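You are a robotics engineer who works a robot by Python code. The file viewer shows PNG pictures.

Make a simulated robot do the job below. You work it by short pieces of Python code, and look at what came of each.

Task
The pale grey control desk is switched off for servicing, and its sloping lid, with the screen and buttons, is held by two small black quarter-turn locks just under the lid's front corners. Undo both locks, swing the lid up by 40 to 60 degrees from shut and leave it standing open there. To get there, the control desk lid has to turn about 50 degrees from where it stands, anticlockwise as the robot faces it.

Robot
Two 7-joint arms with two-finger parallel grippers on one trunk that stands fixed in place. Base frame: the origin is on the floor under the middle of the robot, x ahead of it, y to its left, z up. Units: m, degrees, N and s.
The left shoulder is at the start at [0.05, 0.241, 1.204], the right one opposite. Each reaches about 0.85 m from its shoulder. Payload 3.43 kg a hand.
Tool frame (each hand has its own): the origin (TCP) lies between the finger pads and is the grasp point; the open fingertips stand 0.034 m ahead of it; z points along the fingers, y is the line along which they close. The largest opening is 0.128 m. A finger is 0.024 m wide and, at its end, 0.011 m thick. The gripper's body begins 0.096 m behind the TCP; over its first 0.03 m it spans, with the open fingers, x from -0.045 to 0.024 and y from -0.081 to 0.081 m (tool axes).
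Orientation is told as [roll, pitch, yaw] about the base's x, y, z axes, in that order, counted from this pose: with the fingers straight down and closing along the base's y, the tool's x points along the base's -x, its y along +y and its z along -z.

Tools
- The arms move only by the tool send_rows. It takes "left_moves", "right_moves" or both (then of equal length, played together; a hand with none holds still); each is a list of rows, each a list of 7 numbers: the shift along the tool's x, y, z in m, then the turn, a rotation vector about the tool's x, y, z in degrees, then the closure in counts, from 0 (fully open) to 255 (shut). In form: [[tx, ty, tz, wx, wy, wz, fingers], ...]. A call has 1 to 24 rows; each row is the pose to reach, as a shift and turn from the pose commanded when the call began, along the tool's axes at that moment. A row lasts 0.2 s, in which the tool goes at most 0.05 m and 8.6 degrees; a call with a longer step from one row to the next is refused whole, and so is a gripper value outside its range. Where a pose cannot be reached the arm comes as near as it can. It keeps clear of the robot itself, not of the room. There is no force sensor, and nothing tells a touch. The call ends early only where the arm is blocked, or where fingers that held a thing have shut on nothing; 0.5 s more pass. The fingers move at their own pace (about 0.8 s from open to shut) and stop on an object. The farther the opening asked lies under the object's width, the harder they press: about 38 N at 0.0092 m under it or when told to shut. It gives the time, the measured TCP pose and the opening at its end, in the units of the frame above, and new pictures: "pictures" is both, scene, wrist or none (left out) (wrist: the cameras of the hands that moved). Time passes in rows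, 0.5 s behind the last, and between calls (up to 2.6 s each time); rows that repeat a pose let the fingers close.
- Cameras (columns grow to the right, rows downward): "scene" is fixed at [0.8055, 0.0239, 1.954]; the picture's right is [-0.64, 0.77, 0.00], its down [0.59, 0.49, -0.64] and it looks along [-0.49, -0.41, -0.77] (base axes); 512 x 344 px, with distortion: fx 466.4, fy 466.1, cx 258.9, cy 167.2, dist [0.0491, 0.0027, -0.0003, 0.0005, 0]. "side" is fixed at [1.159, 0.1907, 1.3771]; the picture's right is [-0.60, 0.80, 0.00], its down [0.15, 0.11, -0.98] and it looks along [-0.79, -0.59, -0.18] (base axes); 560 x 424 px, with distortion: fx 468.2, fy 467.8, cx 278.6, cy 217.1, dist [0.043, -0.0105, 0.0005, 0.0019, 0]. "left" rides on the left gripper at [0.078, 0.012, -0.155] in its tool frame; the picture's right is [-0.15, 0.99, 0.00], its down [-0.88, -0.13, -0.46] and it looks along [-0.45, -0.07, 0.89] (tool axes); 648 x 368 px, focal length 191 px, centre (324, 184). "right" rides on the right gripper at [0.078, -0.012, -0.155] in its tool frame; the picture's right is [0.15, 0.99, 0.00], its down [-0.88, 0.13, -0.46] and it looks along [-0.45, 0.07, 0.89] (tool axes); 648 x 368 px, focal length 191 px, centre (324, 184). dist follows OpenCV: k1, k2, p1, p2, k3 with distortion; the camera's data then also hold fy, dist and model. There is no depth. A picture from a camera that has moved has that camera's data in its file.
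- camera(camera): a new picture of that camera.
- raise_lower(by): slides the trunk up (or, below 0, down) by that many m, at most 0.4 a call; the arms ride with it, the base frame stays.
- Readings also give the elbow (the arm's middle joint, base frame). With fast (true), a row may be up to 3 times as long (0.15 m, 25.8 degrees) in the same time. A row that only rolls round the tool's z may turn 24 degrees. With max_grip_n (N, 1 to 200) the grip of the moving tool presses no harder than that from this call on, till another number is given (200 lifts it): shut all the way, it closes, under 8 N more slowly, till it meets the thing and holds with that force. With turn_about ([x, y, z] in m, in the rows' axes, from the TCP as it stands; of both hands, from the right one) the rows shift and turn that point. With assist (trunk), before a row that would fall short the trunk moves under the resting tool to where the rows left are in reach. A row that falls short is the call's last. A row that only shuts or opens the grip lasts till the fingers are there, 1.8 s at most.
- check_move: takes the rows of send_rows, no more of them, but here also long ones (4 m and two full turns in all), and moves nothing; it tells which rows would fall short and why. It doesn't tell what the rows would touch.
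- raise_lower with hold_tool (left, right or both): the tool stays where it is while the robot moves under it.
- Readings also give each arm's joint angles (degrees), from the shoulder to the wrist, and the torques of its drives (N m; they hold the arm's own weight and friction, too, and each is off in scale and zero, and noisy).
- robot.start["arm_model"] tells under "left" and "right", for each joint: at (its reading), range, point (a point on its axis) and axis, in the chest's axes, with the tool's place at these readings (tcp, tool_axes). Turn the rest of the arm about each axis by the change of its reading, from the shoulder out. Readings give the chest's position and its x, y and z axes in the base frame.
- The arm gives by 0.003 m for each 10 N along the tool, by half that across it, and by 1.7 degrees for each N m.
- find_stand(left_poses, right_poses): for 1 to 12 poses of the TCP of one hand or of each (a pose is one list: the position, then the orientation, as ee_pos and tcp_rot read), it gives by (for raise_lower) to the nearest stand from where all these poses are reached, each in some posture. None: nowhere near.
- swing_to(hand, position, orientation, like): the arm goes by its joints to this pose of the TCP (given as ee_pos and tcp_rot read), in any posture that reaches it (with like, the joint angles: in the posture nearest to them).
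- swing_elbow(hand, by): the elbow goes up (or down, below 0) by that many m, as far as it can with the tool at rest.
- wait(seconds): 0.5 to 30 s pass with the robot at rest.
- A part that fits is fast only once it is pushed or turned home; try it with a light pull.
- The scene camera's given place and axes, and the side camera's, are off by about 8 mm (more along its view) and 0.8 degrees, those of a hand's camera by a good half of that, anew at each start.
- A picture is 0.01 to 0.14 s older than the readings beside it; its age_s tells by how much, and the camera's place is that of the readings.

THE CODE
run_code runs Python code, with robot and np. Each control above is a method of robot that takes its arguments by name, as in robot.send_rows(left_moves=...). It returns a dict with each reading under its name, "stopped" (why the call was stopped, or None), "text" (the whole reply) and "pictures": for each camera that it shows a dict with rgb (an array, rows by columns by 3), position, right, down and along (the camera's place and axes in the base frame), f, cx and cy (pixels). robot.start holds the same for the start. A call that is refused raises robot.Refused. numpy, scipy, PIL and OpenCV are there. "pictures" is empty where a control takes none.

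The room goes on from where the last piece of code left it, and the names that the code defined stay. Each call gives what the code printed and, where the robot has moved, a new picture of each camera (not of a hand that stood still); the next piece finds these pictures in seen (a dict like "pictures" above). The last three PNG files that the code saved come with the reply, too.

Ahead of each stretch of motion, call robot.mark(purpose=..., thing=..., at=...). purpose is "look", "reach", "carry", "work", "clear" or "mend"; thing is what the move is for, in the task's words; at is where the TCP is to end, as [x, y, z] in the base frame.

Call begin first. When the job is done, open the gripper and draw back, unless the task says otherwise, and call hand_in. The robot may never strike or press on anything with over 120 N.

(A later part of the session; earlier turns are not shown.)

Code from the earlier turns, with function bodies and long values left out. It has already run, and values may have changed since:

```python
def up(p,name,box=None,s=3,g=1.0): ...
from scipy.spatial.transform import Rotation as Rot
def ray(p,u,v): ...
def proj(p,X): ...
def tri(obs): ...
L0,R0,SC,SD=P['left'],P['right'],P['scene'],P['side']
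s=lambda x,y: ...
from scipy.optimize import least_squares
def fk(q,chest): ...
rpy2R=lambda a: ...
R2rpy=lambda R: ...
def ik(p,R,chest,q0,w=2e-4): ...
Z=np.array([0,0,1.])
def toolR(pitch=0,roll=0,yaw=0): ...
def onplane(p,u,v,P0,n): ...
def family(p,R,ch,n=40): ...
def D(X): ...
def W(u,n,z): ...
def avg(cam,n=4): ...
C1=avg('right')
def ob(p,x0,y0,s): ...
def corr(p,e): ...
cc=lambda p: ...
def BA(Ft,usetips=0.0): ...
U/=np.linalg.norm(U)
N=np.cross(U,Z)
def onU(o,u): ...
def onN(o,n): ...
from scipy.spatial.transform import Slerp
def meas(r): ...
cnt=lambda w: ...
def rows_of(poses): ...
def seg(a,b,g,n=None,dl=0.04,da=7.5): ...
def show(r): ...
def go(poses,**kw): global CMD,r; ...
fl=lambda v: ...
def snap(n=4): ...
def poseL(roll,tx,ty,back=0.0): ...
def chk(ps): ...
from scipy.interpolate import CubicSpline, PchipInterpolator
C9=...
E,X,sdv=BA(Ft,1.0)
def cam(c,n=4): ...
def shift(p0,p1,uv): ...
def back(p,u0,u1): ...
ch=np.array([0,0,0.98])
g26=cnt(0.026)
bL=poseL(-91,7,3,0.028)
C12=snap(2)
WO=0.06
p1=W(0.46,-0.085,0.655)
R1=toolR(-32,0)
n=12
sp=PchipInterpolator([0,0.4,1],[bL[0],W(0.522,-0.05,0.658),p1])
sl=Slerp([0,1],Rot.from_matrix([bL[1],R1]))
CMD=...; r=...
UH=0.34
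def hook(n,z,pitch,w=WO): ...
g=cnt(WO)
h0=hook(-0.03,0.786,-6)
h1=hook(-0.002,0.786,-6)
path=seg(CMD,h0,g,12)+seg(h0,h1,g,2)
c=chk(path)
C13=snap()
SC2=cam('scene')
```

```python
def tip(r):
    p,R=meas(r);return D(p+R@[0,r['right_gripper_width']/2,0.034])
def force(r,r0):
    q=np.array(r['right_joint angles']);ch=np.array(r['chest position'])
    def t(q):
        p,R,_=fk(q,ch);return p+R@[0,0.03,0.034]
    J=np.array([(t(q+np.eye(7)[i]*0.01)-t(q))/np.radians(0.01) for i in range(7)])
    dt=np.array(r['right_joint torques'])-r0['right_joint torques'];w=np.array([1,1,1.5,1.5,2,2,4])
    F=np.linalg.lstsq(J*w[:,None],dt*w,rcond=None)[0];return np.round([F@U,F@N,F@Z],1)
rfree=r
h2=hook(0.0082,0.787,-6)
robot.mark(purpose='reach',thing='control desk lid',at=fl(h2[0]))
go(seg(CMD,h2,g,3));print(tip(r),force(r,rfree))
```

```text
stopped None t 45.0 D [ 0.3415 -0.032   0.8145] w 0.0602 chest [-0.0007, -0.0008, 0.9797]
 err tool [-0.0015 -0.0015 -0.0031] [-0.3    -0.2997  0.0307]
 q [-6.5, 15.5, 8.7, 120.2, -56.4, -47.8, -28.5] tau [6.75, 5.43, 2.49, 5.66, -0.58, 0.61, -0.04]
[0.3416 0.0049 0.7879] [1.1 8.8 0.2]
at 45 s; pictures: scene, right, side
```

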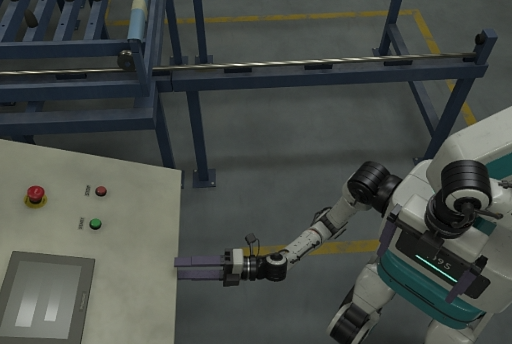

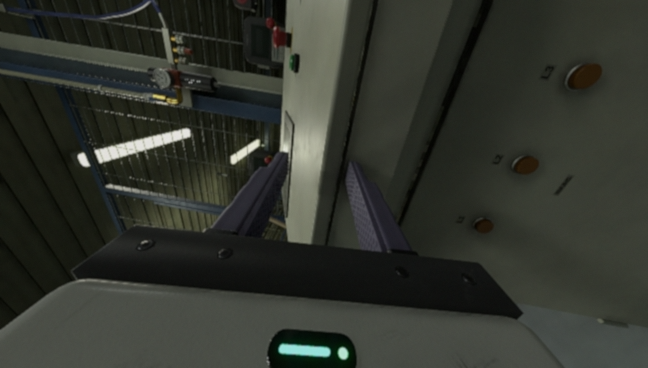

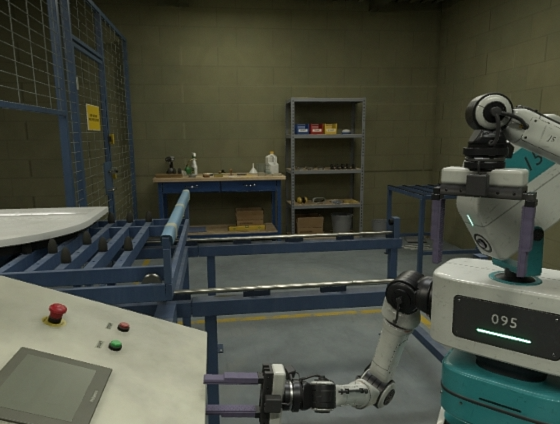

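```python
def rise():
    p=cam('side',2);s=shift(SD,p,[(124,327),(116,345)]);return -s[:,1].mean()/0.3724/0.62
h3=hook(0.0058,0.805,-6)
robot.mark(purpose='work',thing='control desk lid',at=fl(h3[0]))
go([(*hook(0.0058,z,-6),g) for z in (0.790,0.794,0.798,0.802,0.805)]);print(tip(r),force(r,rfree),'lid rise mm',rise())
C14=snap();up(C14,'a.png',(300,120,400,220),10,0.6)
```

```text
stopped None t 46.2 D [ 0.3417 -0.0326  0.8235] w 0.0619 chest [0.0013, -0.0012, 0.98]
 err tool [-0.0017  0.0076 -0.0023] [-1.7001  0.0893 -0.1085]
 q [-5.5, 16.4, 8.6, 122.4, -52.2, -50.7, -32.7] tau [13.07, 9.22, 4.41, 13.13, -3.23, 2.81, -0.13]
[0.3415 0.0036 0.7952] [ 0.7  5.2 15.4] lid rise mm 0.007269615
at 46 s; pictures: scene, right, side, a.png
```

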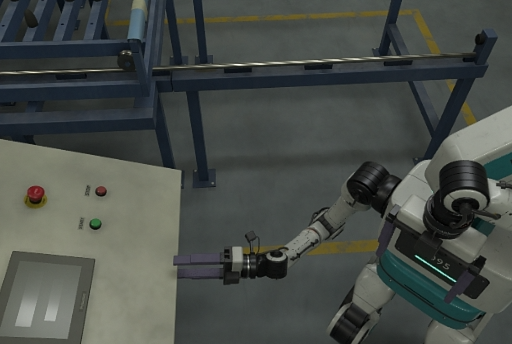

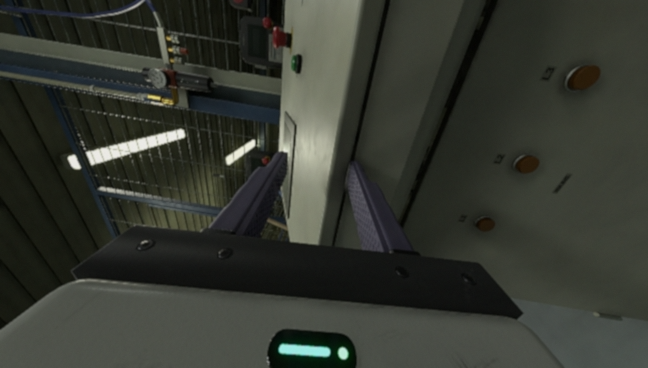

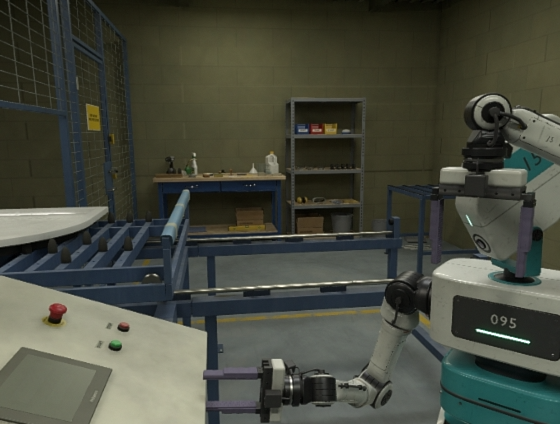

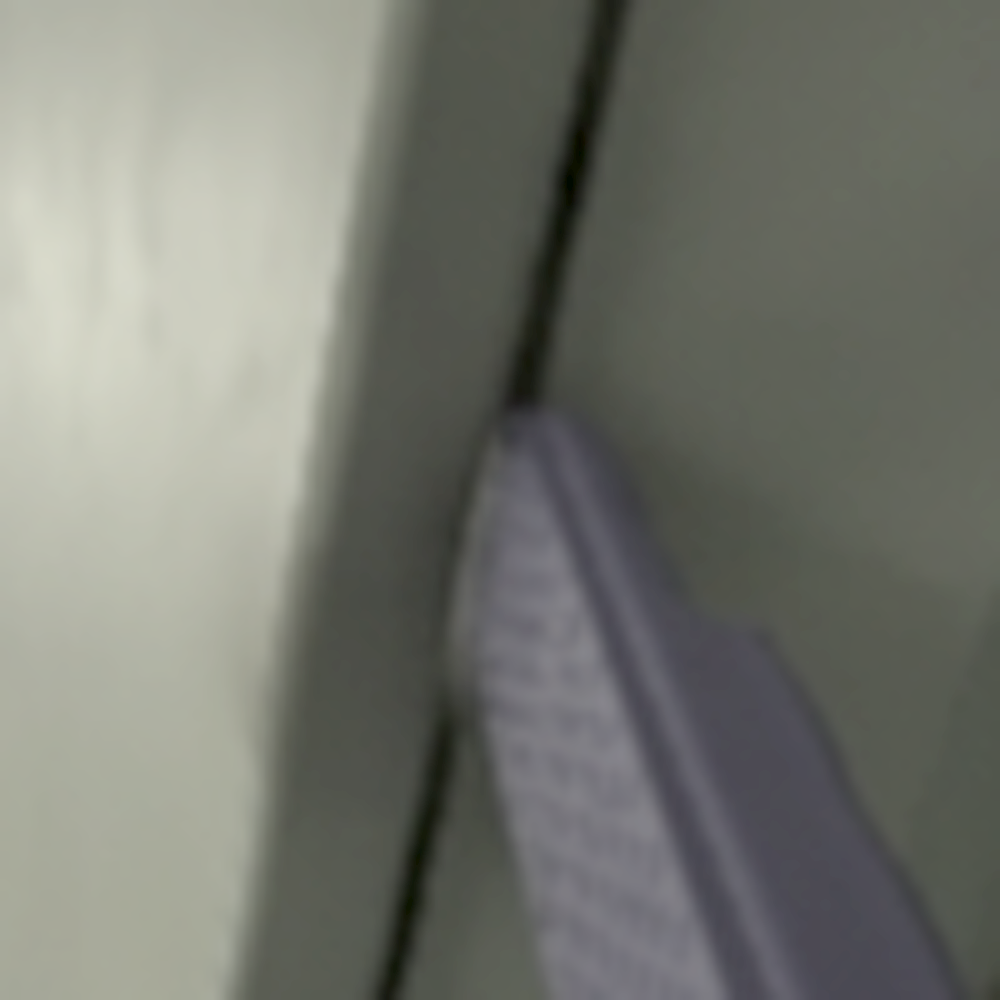

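```python
go([(*hook(0.0058,z,p),g) for z,p in ((0.808,-7),(0.812,-8),(0.815,-8.5))]);print(tip(r),force(r,rfree),'lid rise mm',rise())
C14=snap();up(C14,'a.png',(300,120,400,220),10,0.6)
```

```text
stopped None t 47.4 D [ 0.341  -0.0339  0.8311] w 0.0622 chest [0.0015, -0.0015, 0.9796]
 err tool [-0.001   0.0082 -0.0029] [-2.2     0.0979 -0.0127]
 q [-5.8, 16.9, 8.2, 122.6, -54.4, -50.2, -30.9] tau [17.13, 11.24, 6.21, 16.25, -4.46, 3.96, -0.02]
[0.3409 0.0033 0.8039] [ 1.3  8.7 23.2] lid rise mm 7.9422526
at 47 s; pictures: scene, right, side, a.png
```

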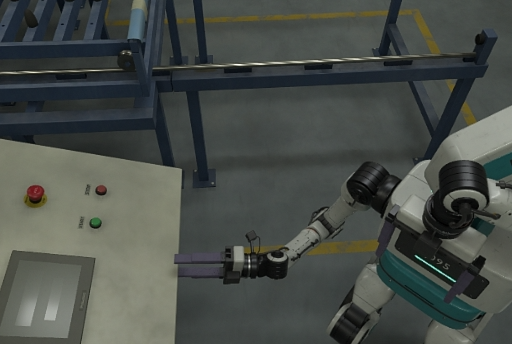

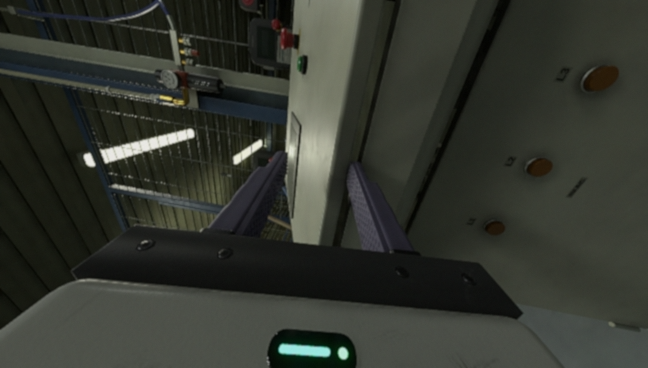

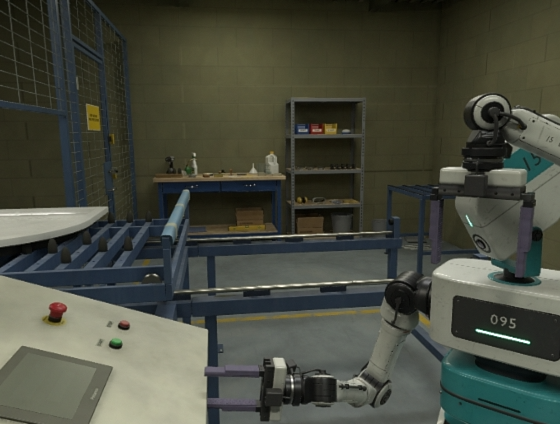

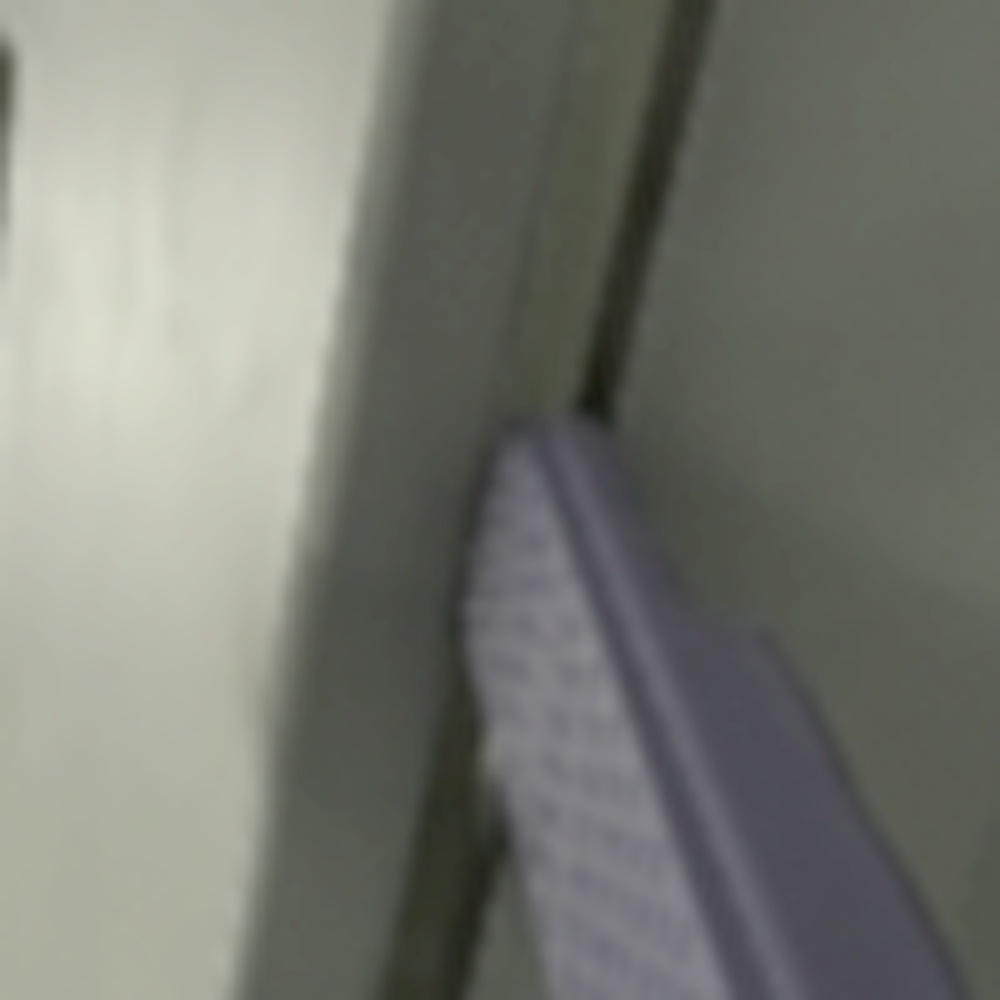

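```python
robot.mark(purpose='work',thing='control desk lid',at=fl(hook(0.009,0.86,-11)[0]))
go([(*hook(n,z,p),g) for n,z,p in ((0.0058,0.821,-9),(0.0058,0.829,-10),(0.0065,0.838,-11),(0.0075,0.847,-11),(0.0085,0.855,-11),(0.009,0.86,-11))]);print(tip(r),force(r,rfree),'lid rise mm',rise())
C15=snap();up(C15,'a.png',(260,100,420,230),8,0.6)
```

```text
stopped None t 49.0 D [ 0.3399 -0.0325  0.8766] w 0.0617 chest [0.0014, -0.0012, 0.9796]
 err tool [ 0.0001  0.0058 -0.0036] [-1.2997 -0.3144 -0.0442]
 q [-2.6, 19.5, 8.9, 125.5, -51.0, -51.8, -35.2] tau [14.38, 10.52, 6.54, 13.24, -4.01, 3.4, -0.02]
[0.3401 0.0062 0.8519] [-0.5  9.9 19.1] lid rise mm 57.59181
at 49 s; pictures: scene, right, side, a.png
```

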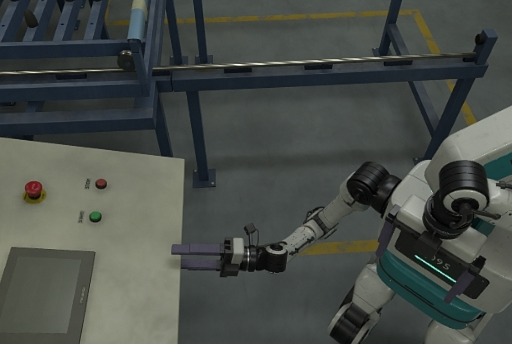

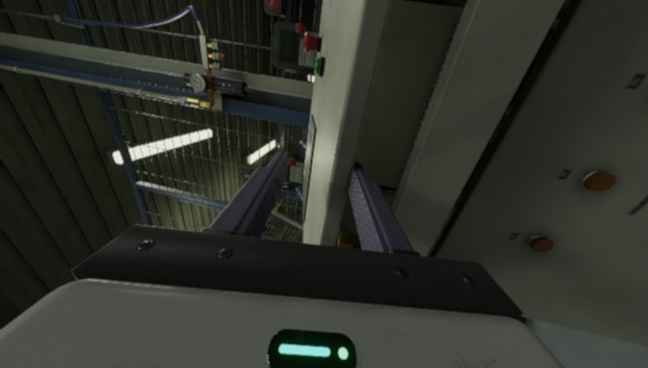

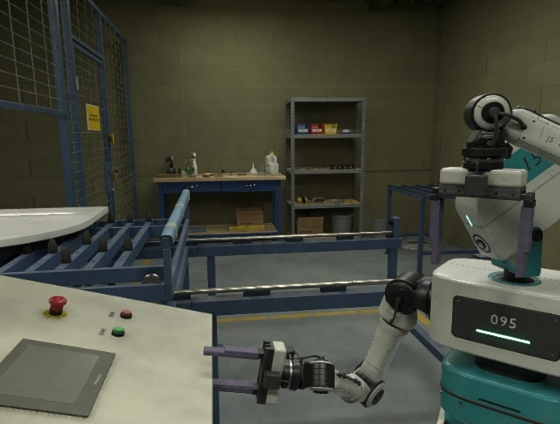

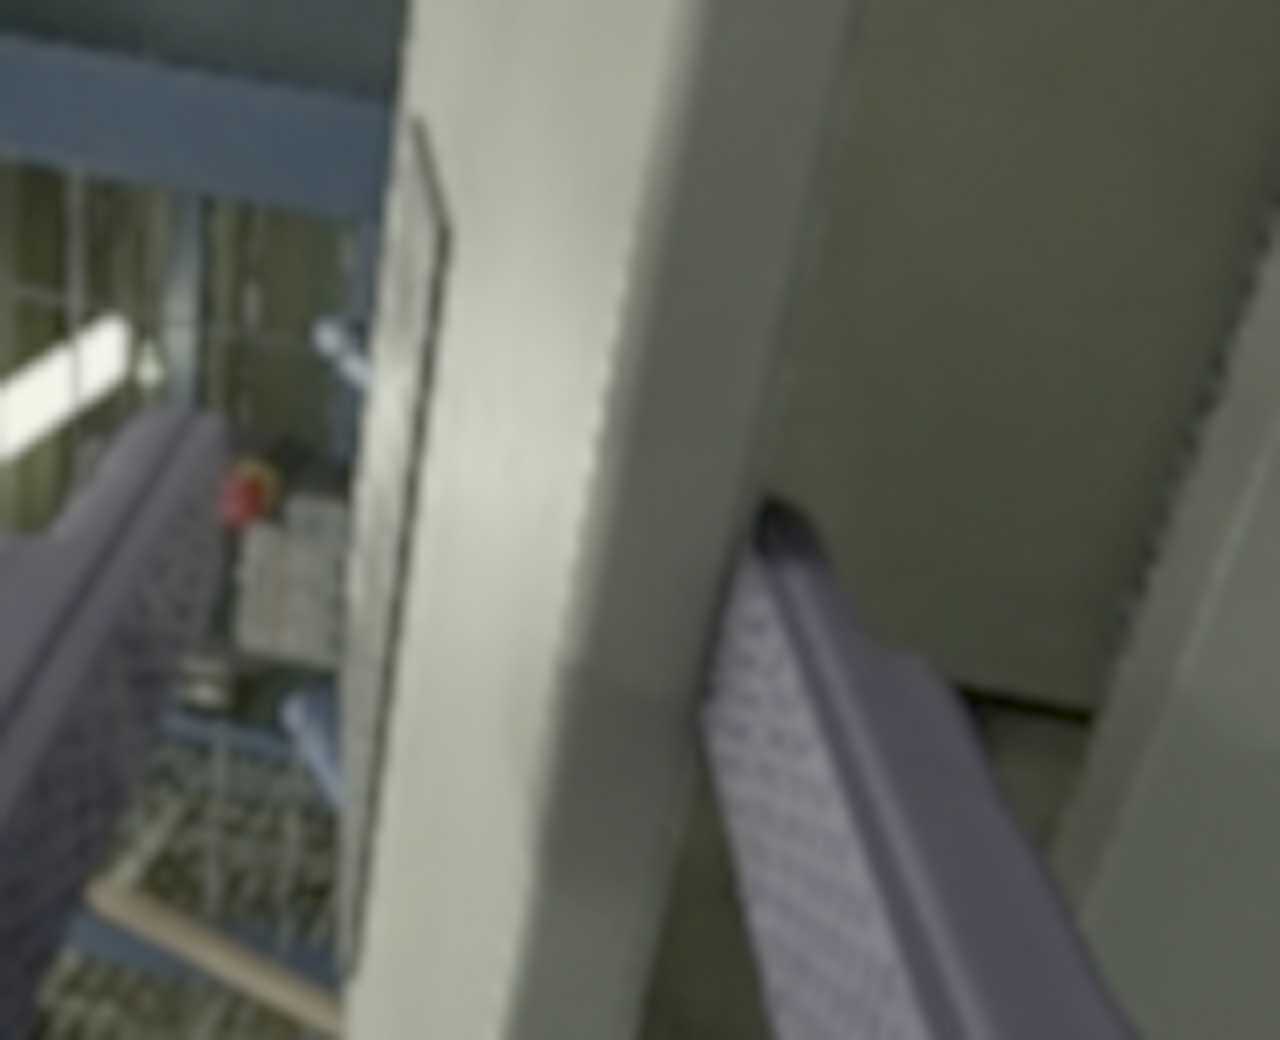

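```python
o,d1=ray(cc(C1),215/2.4,0);_,d2=ray(cc(C1),228/2.4,205/2.4);nb=np.cross(d1,d2)
bt=D(onplane(cc(C9),237,141,o,nb));bm=D(onplane(cc(C9),171,225,o,nb));print('broom',bt,bm)
H=np.array([0.535,1.003])
def arc(th,rad,sag=0.008,w=WO):
    a=np.radians(th-21.5);rr=np.array([-np.cos(a),np.sin(a)]);tt=np.array([np.sin(a),np.cos(a)])
    P=H+rad*rr+sag*tt
    return hook(P[0],P[1],th-20.7+3,w)
print(D(arc(5.6,0.545)[0]),D(CMD[0]))
path=[(*arc(th,np.interp(th,[5.6,16],[0.545,0.536])),g) for th in (6.6,8.2,10.2,12.4,14.6,16.8,19,21.2,23.4,25.4,27,28)]
c=chk(path);print(c)
if c.startswith('every') and min(bt[0],bm[0])>0.66:
    robot.mark(purpose='work',thing='control desk lid',at=fl(path[-1][0]))
    go(path);print(tip(r))
    C16=snap();up(C16,'a.png',(260,100,420,230),6,0.6)
    SD2=cam('side');SC2=cam('scene');up(SD2,'b.png',(0,170,320,340),5,0.8);up(SC2,'c.png',(0,70,250,300),5,0.8)
```

```text
broom [1.1372 0.9374 1.3197] [1.1433 0.6959 0.697 ]
[ 0.34   -0.0309  0.8836] [ 0.34   -0.0301  0.883 ]
every row is in reach
stopped None t 51.7 D [ 0.3381 -0.024   1.1084] w 0.0603 chest [0.001, -0.0006, 0.9795]
 err tool [ 0.0019 -0.0013  0.0005] [0.4002 0.0621 0.2142]
 q [58.5, 30.8, 2.0, 121.3, -15.1, -107.4, -77.2] tau [14.15, 5.88, 2.24, 3.38, -1.27, 2.92, -0.02]
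[0.3382 0.0043 1.0729]
at 52 s; pictures: scene, right, side, a.png, b.png, c.png
```

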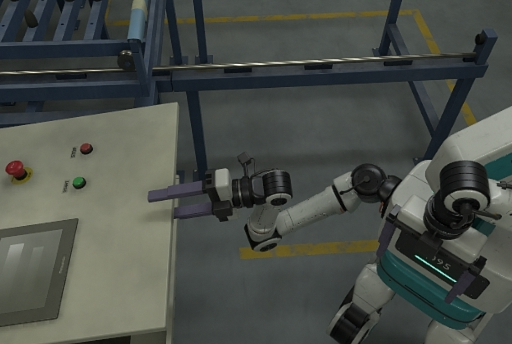

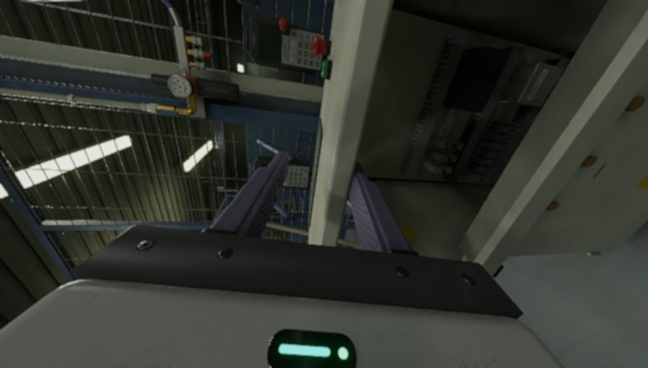

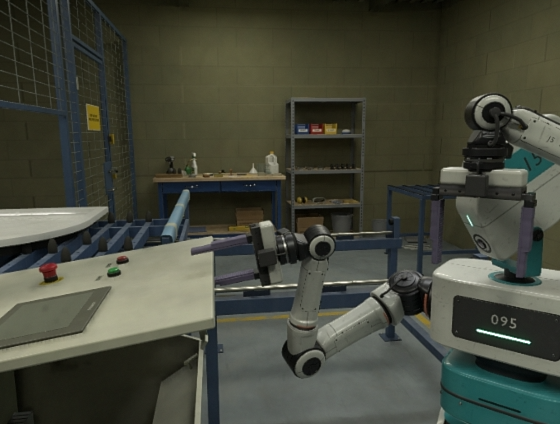

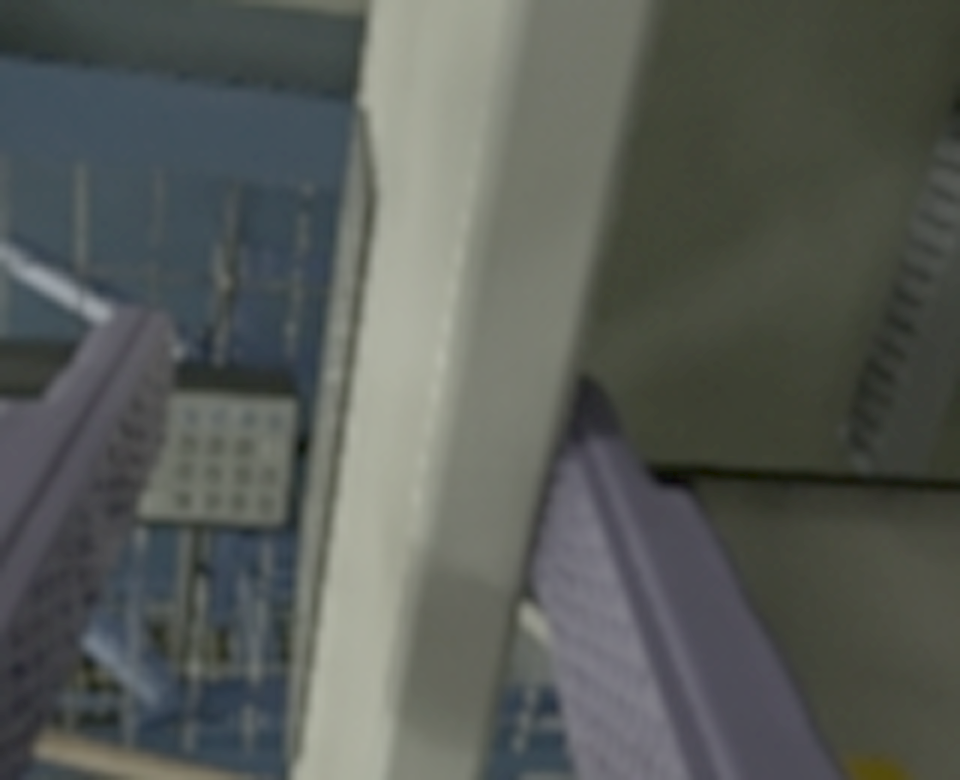

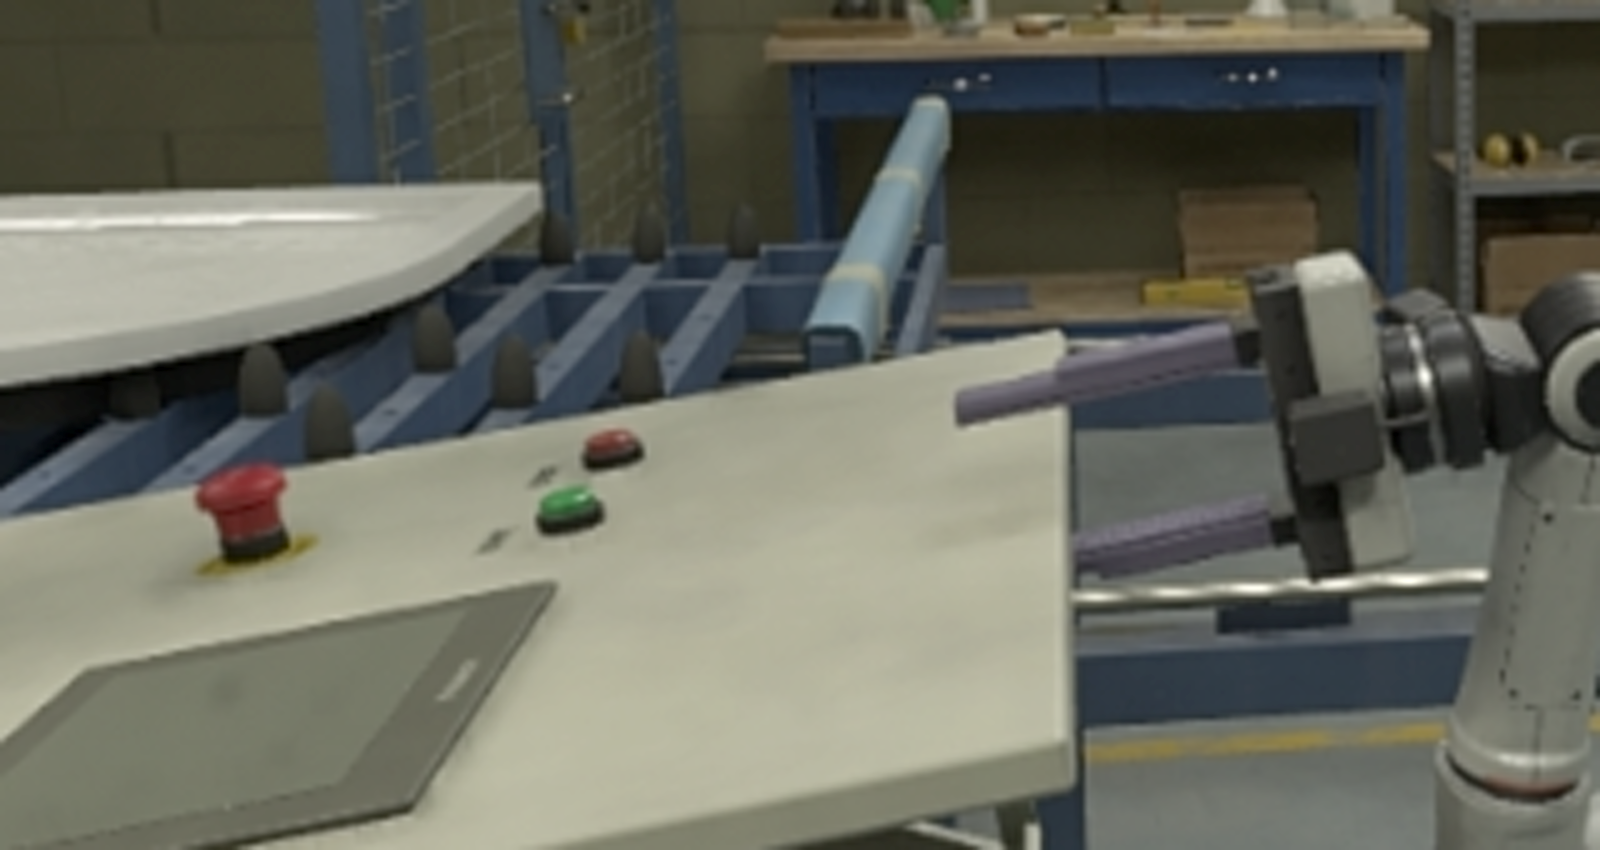

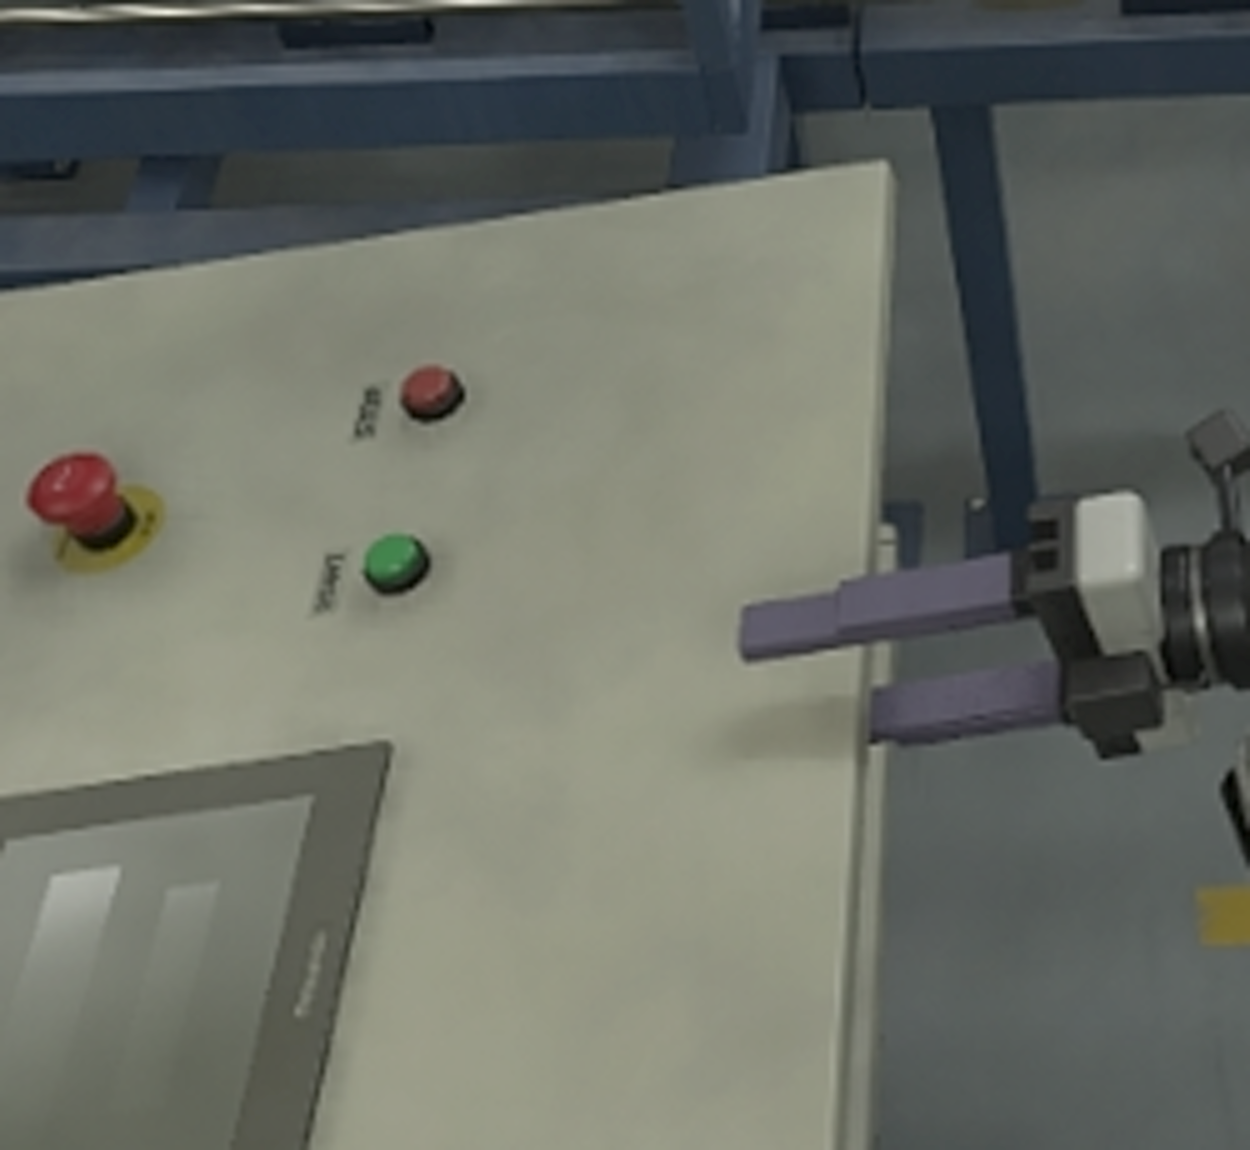

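```python
def lidpt(k,th,Hh):
    h=W(0,Hh[0],Hh[1]);R=Rot.from_rotvec(U*np.radians(th))
    a=h+R.apply(X[k]-h)
    return a
print(D(lidpt('FR',28,H)))
sd2=ob(SD2,0,170,5);sc2=ob(SC2,0,70,5)
O2=[('FR',sd2(1062,331)),('FR',sc2(886,159)),('FL',sd2(1069,740)),('stop',sd2(610,439)),('stop',sc2(428,386)),('start',sd2(567,497)),('start',sc2(391,559)),('scrFR',sd2(555,581)),('scrFR',sc2(389,741))]
s=least_squares(lambda x:np.concatenate([proj(cc(p),lidpt(k,x[0],x[1:]))-[u,v] for k,(p,u,v) in O2]),[28,*H]);print(s.x,np.round(s.fun,1))
def arc2(th,rad,pitch,w=WO):
    a=np.radians(th-21.5);rr=np.array([-np.cos(a),np.sin(a)]);tt=np.array([np.sin(a),np.cos(a)])
    P=H+rad*rr+0.008*tt
    return hook(P[0],P[1],pitch,w)
ths=(29,30.6,32.6,34.8,37,39.2,41.4,43.6,45.8,47.8,49.4,50.4)
path=[(*arc2(th,0.536,np.interp(th,[28,40,50.4],[10.3,15,23])),g) for th in ths]
q=np.array(r['right_joint angles'])
for p,R,_ in path:
    q,e=ik(p,R,np.array(r['chest position']),q);print(np.round(q),round(e,4),D(fk(q,ch)[2][3]))
print(chk(path))
```

```text
[ 0.001  -0.03    1.0869]
[28.8454  0.5385  1.0061] [ 0.6 -0.1  0.5  0.3 -1.  -0.   0.4  0.  -0.4  0.3  0.3  0.5 -0.2 -0.3
  0.4 -0.6  0.1  0.2]
[  61.   31.    1.  120.  -15. -109.  -78.] 0.0 [ 0.2746 -0.2331  0.8683]
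[  65.   31.    0.  117.  -15. -109.  -79.] 0.0 [ 0.28   -0.2283  0.8849]
[  70.   31.   -1.  113.  -14. -110.  -80.] 0.0 [ 0.2859 -0.2237  0.9057]
[  75.   30.   -2.  109.  -14. -111.  -81.] 0.0 [ 0.2916 -0.2203  0.9284]
[  80.   30.   -4.  104.  -14. -111.  -82.] 0.0 [ 0.2965 -0.2186  0.9511]
[  84.   30.   -5.   98.  -15. -110.  -83.] 0.0 [ 0.3005 -0.2184  0.9736]
[  90.   29.   -6.   92.  -15. -109.  -84.] 0.0 [ 0.3042 -0.22    0.9985]
[  95.   28.   -8.   84.  -15. -108.  -85.] 0.0 [ 0.3071 -0.2237  1.0251]
[ 101.   27.   -9.   76.  -16. -107.  -85.] 0.0 [ 0.3086 -0.2298  1.0525]
[ 107.   26.  -10.   67.  -16. -104.  -85.] 0.0 [ 0.3087 -0.2378  1.0787]
[ 111.   25.  -11.   59.  -17. -102.  -85.] 0.0 [ 0.3076 -0.2463  1.1011]
[ 115.   24.  -11.   54.  -17. -100.  -85.] 0.0 [ 0.3061 -0.2531  1.1162]
every row is in reach
at 52 s; pictures: scene, side
```

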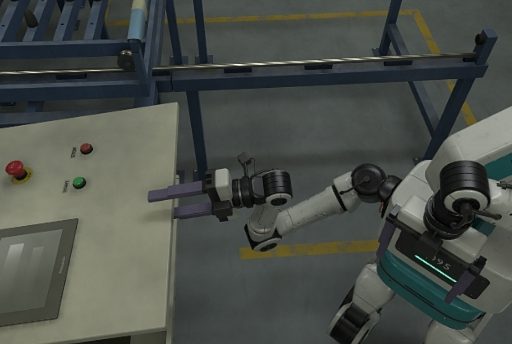

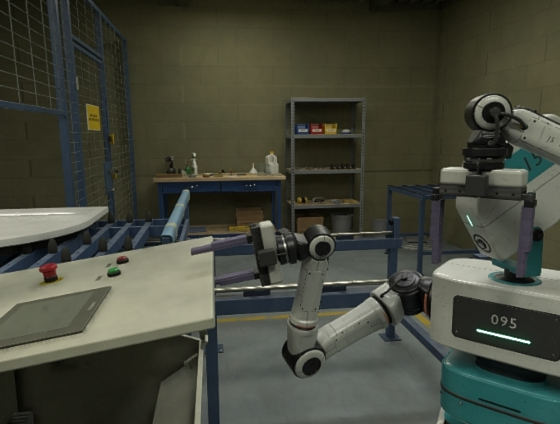

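```python
Hf=s.x[1:].copy()
robot.mark(purpose='work',thing='control desk lid',at=fl(path[-1][0]))
go(path);print(tip(r));rtop=r
C17=snap();up(C17,'a.png',(260,100,420,230),6,0.6)
SD3=cam('side');SC3=cam('scene');up(SD3,'b.png',(0,150,320,424),4,0.8)
for th in (48,50,52): print(th,[(k,np.round((proj(cc(SD3),lidpt(k,th,Hf))-[0,150])*4)) for k in ('FR','FL')])
```

```text
stopped None t 54.6 D [0.3419 0.049  1.3114] w 0.0596 chest [0.0005, -0.0004, 0.9795]
 err tool [-0.0019 -0.0009 -0.0015] [-0.0998 -0.1461 -0.1708]
 q [115.3, 24.3, -12.6, 52.7, -16.1, -99.8, -84.3] tau [12.15, -2.05, -0.3, 3.46, -0.03, 1.12, 0.0]
[0.3419 0.0686 1.2706]
48 [('FR', array([751.,  89.])), ('FL', array([664., 217.]))]
50 [('FR', array([735.,  63.])), ('FL', array([634., 171.]))]
52 [('FR', array([718.,  38.])), ('FL', array([602., 125.]))]
at 55 s; pictures: scene, right, side, a.png, b.png
```

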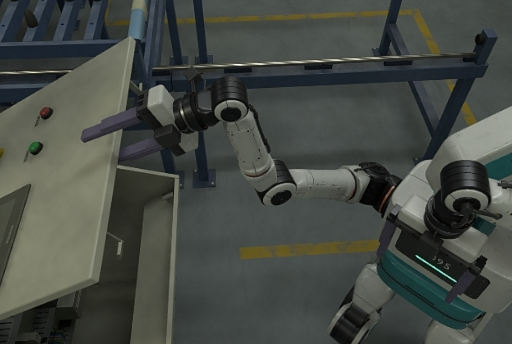

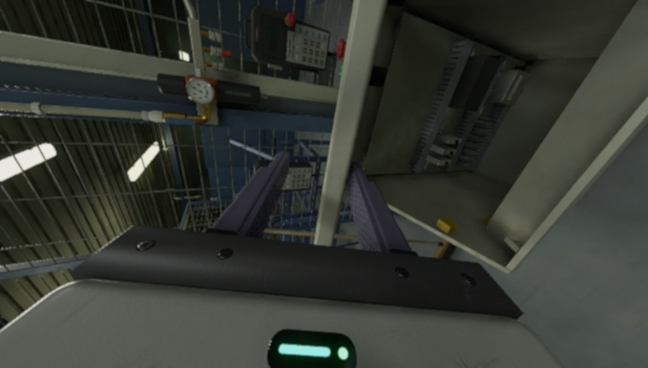

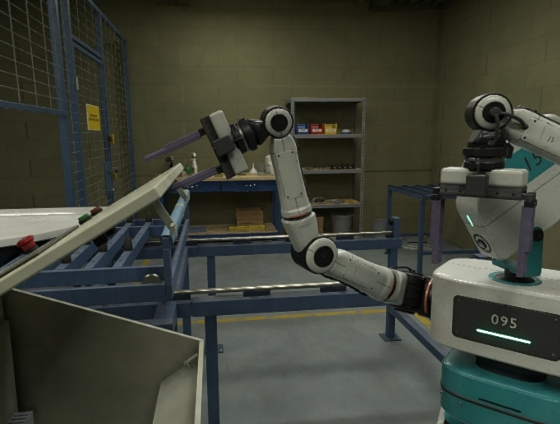

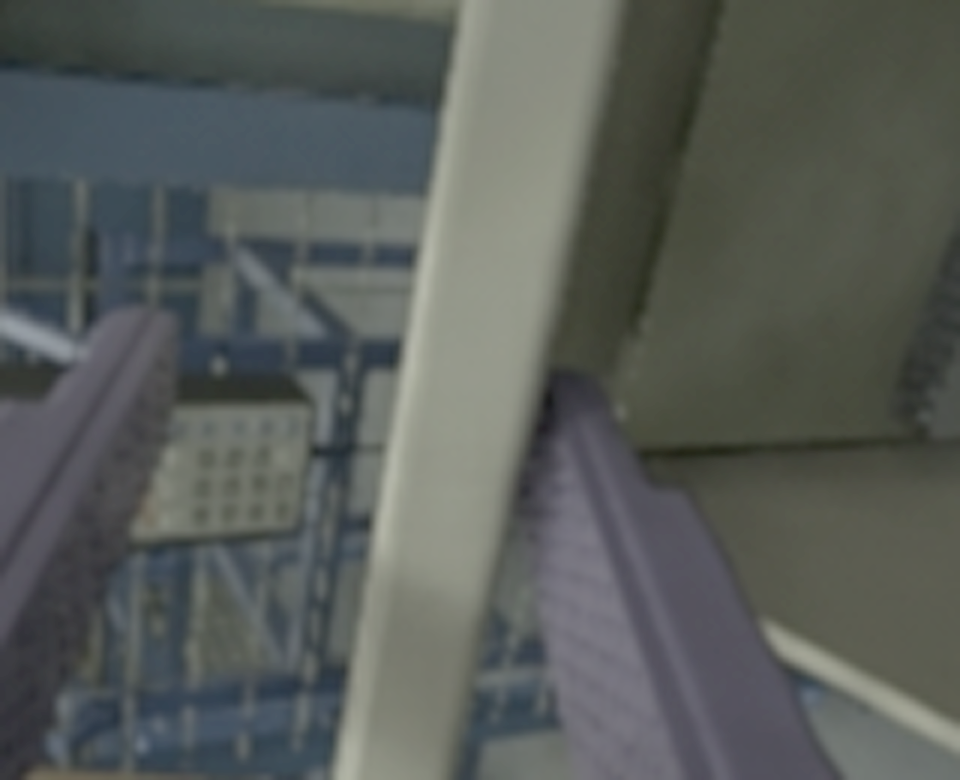

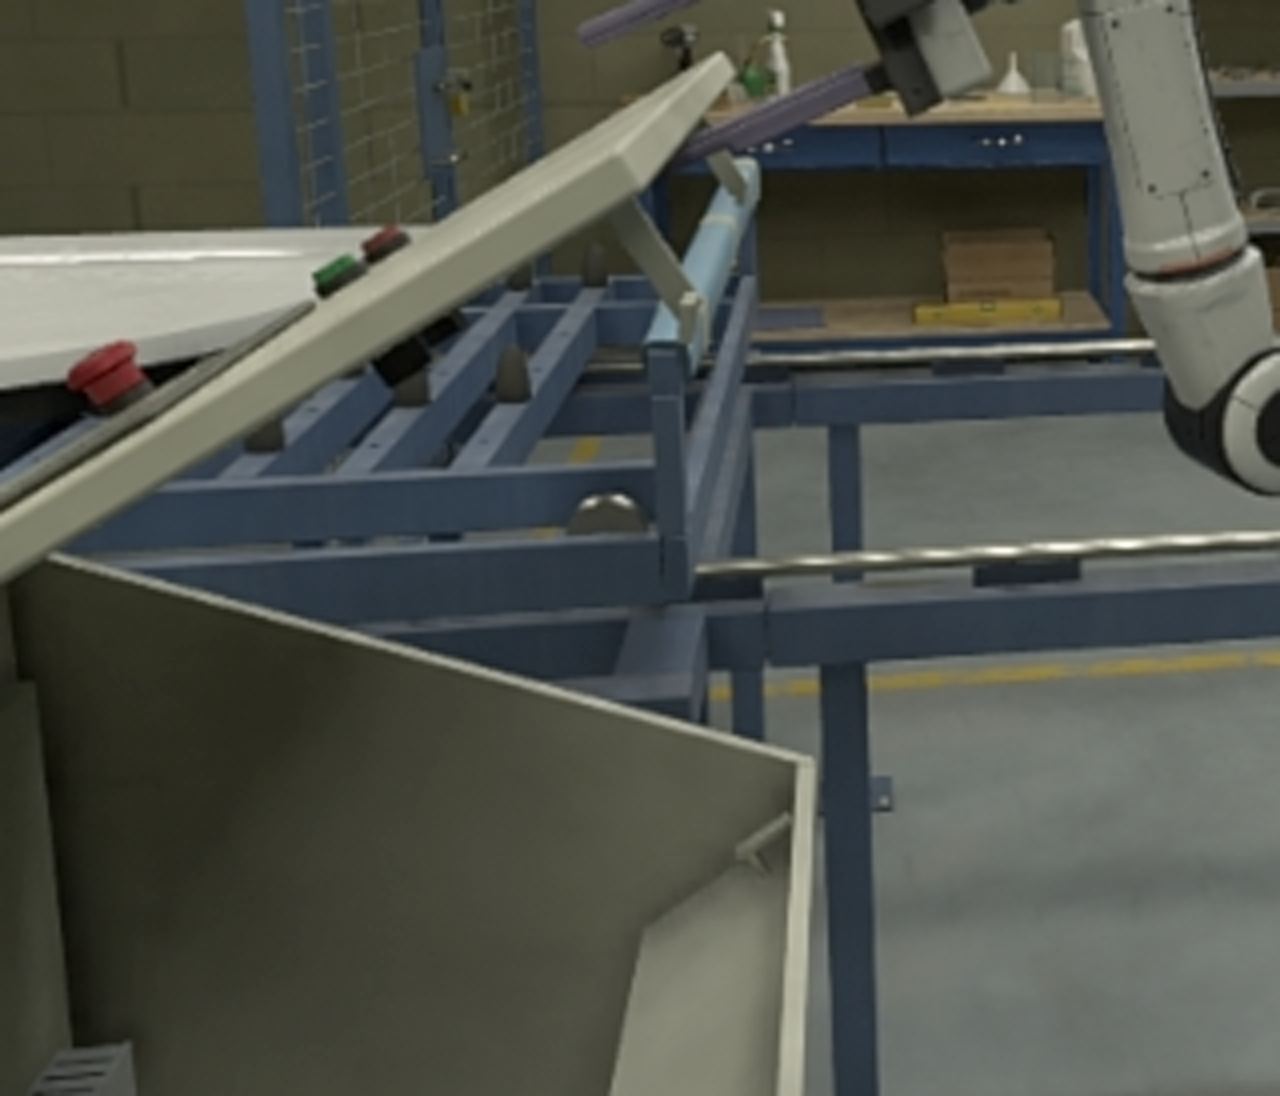

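```python
robot.mark(purpose='clear',thing='control desk lid',at=fl(CMD[0]))
go([(*CMD,cnt(0.09))])
SD4=cam('side');SC4=cam('scene')
print(shift(SD3,SD4,[(155,190),(84,219),(26,243)]),shift(SC3,SC4,[(46,113),(35,148),(97,281)]))
```

```text
stopped None t 55.6 D [0.3414 0.0491 1.3111] w 0.09 chest [-0.0004, -0.0003, 0.9791]
 err tool [-0.0014 -0.0007 -0.0013] [-0.0998 -0.1461 -0.1708]
 q [115.2, 24.4, -12.6, 52.9, -16.1, -99.8, -84.3] tau [12.18, -3.17, -0.34, 3.34, -0.1, 1.02, -0.01]
[[ 0.0227 -0.0179]
 [-0.0016  0.0028]
 [ 0.0007  0.0005]] [[ 0.0029 -0.001 ]
 [ 0.0038 -0.0025]
 [ 0.0035 -0.0109]]
at 56 s; pictures: scene, right, side
```

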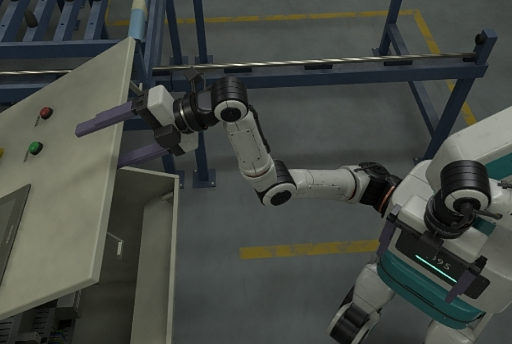

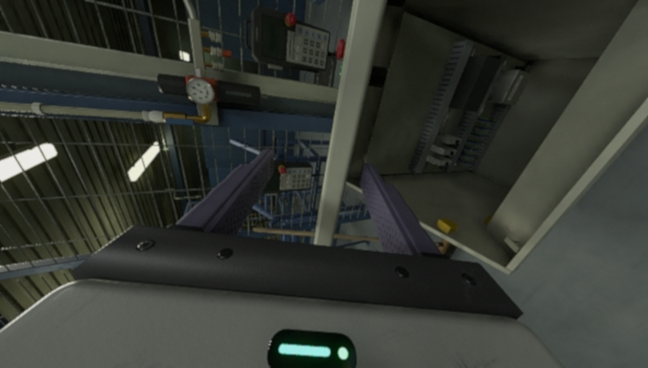

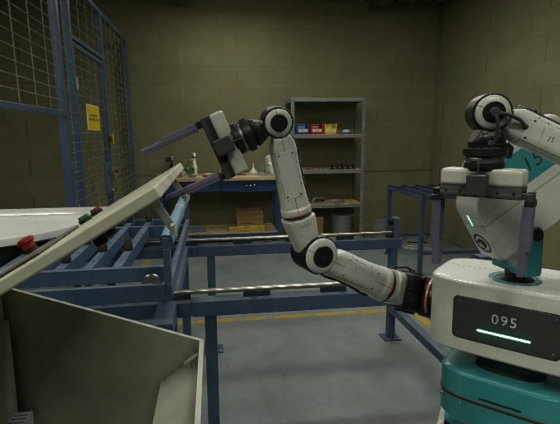

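```python
pe=CMD[0]-N*0.16+Z*0.01
path=seg(CMD,(pe,toolR(14,90)),0,5)
c=chk(path);print(c)
if c.startswith('every'):
    robot.mark(purpose='clear',thing='control desk lid',at=fl(pe))
    go(path)
SD5=cam('side');SC5=cam('scene')
print(shift(SD3,SD5,[(155,190),(84,219),(26,243)]),shift(SC3,SC5,[(46,113),(35,148),(97,281)]))
sd5=ob(SD5,0,150,4)
O5=[('FR',sd5(724,50)),('FL',sd5(617,152)),('stop',(SC5,45,112.5)),('start',(SC5,34.5,148))]
s=least_squares(lambda x:np.concatenate([proj(cc(p),lidpt(k,x[0],Hf))-[u,v] for k,(p,u,v) in O5]),[50]);print(s.x,np.round(s.fun,1))
```

```text
every row is in reach
stopped None t 57.2 D [ 0.3407 -0.1104  1.3203] w 0.1279 chest [-0.0004, -0.0003, 0.9796]
 err tool [-0.0007 -0.0002 -0.0005] [ 0.     -0.1953 -0.0487]
 q [106.6, 4.9, 2.0, 91.6, -45.9, -115.1, -105.9] tau [11.42, -1.12, -1.74, -0.51, 0.18, 1.0, 0.0]
[[ 0.0955 -0.0336]
 [ 0.0003  0.0026]
 [-0.0028 -0.0008]] [[-0.0013 -0.0003]
 [ 0.0038  0.0014]
 [ 0.0651 -0.0279]]
[50.8782] [ 1.   0.6  0.7 -0.4 -0.3 -0.6 -0.5 -1.1]
at 57 s; pictures: scene, right, side
```

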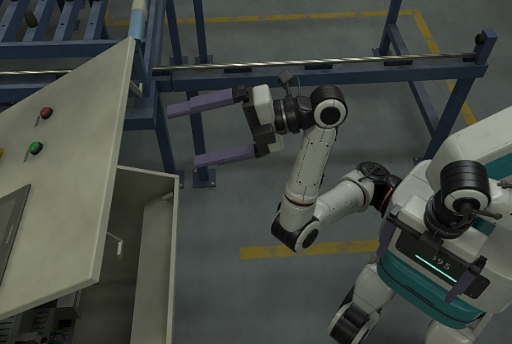

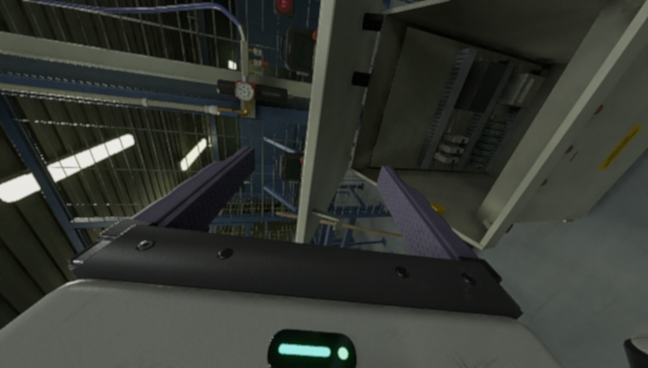

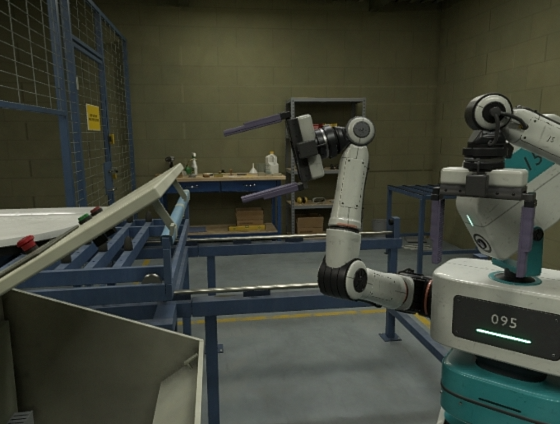

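Request:
hand_in()

```text
Handed in.
```

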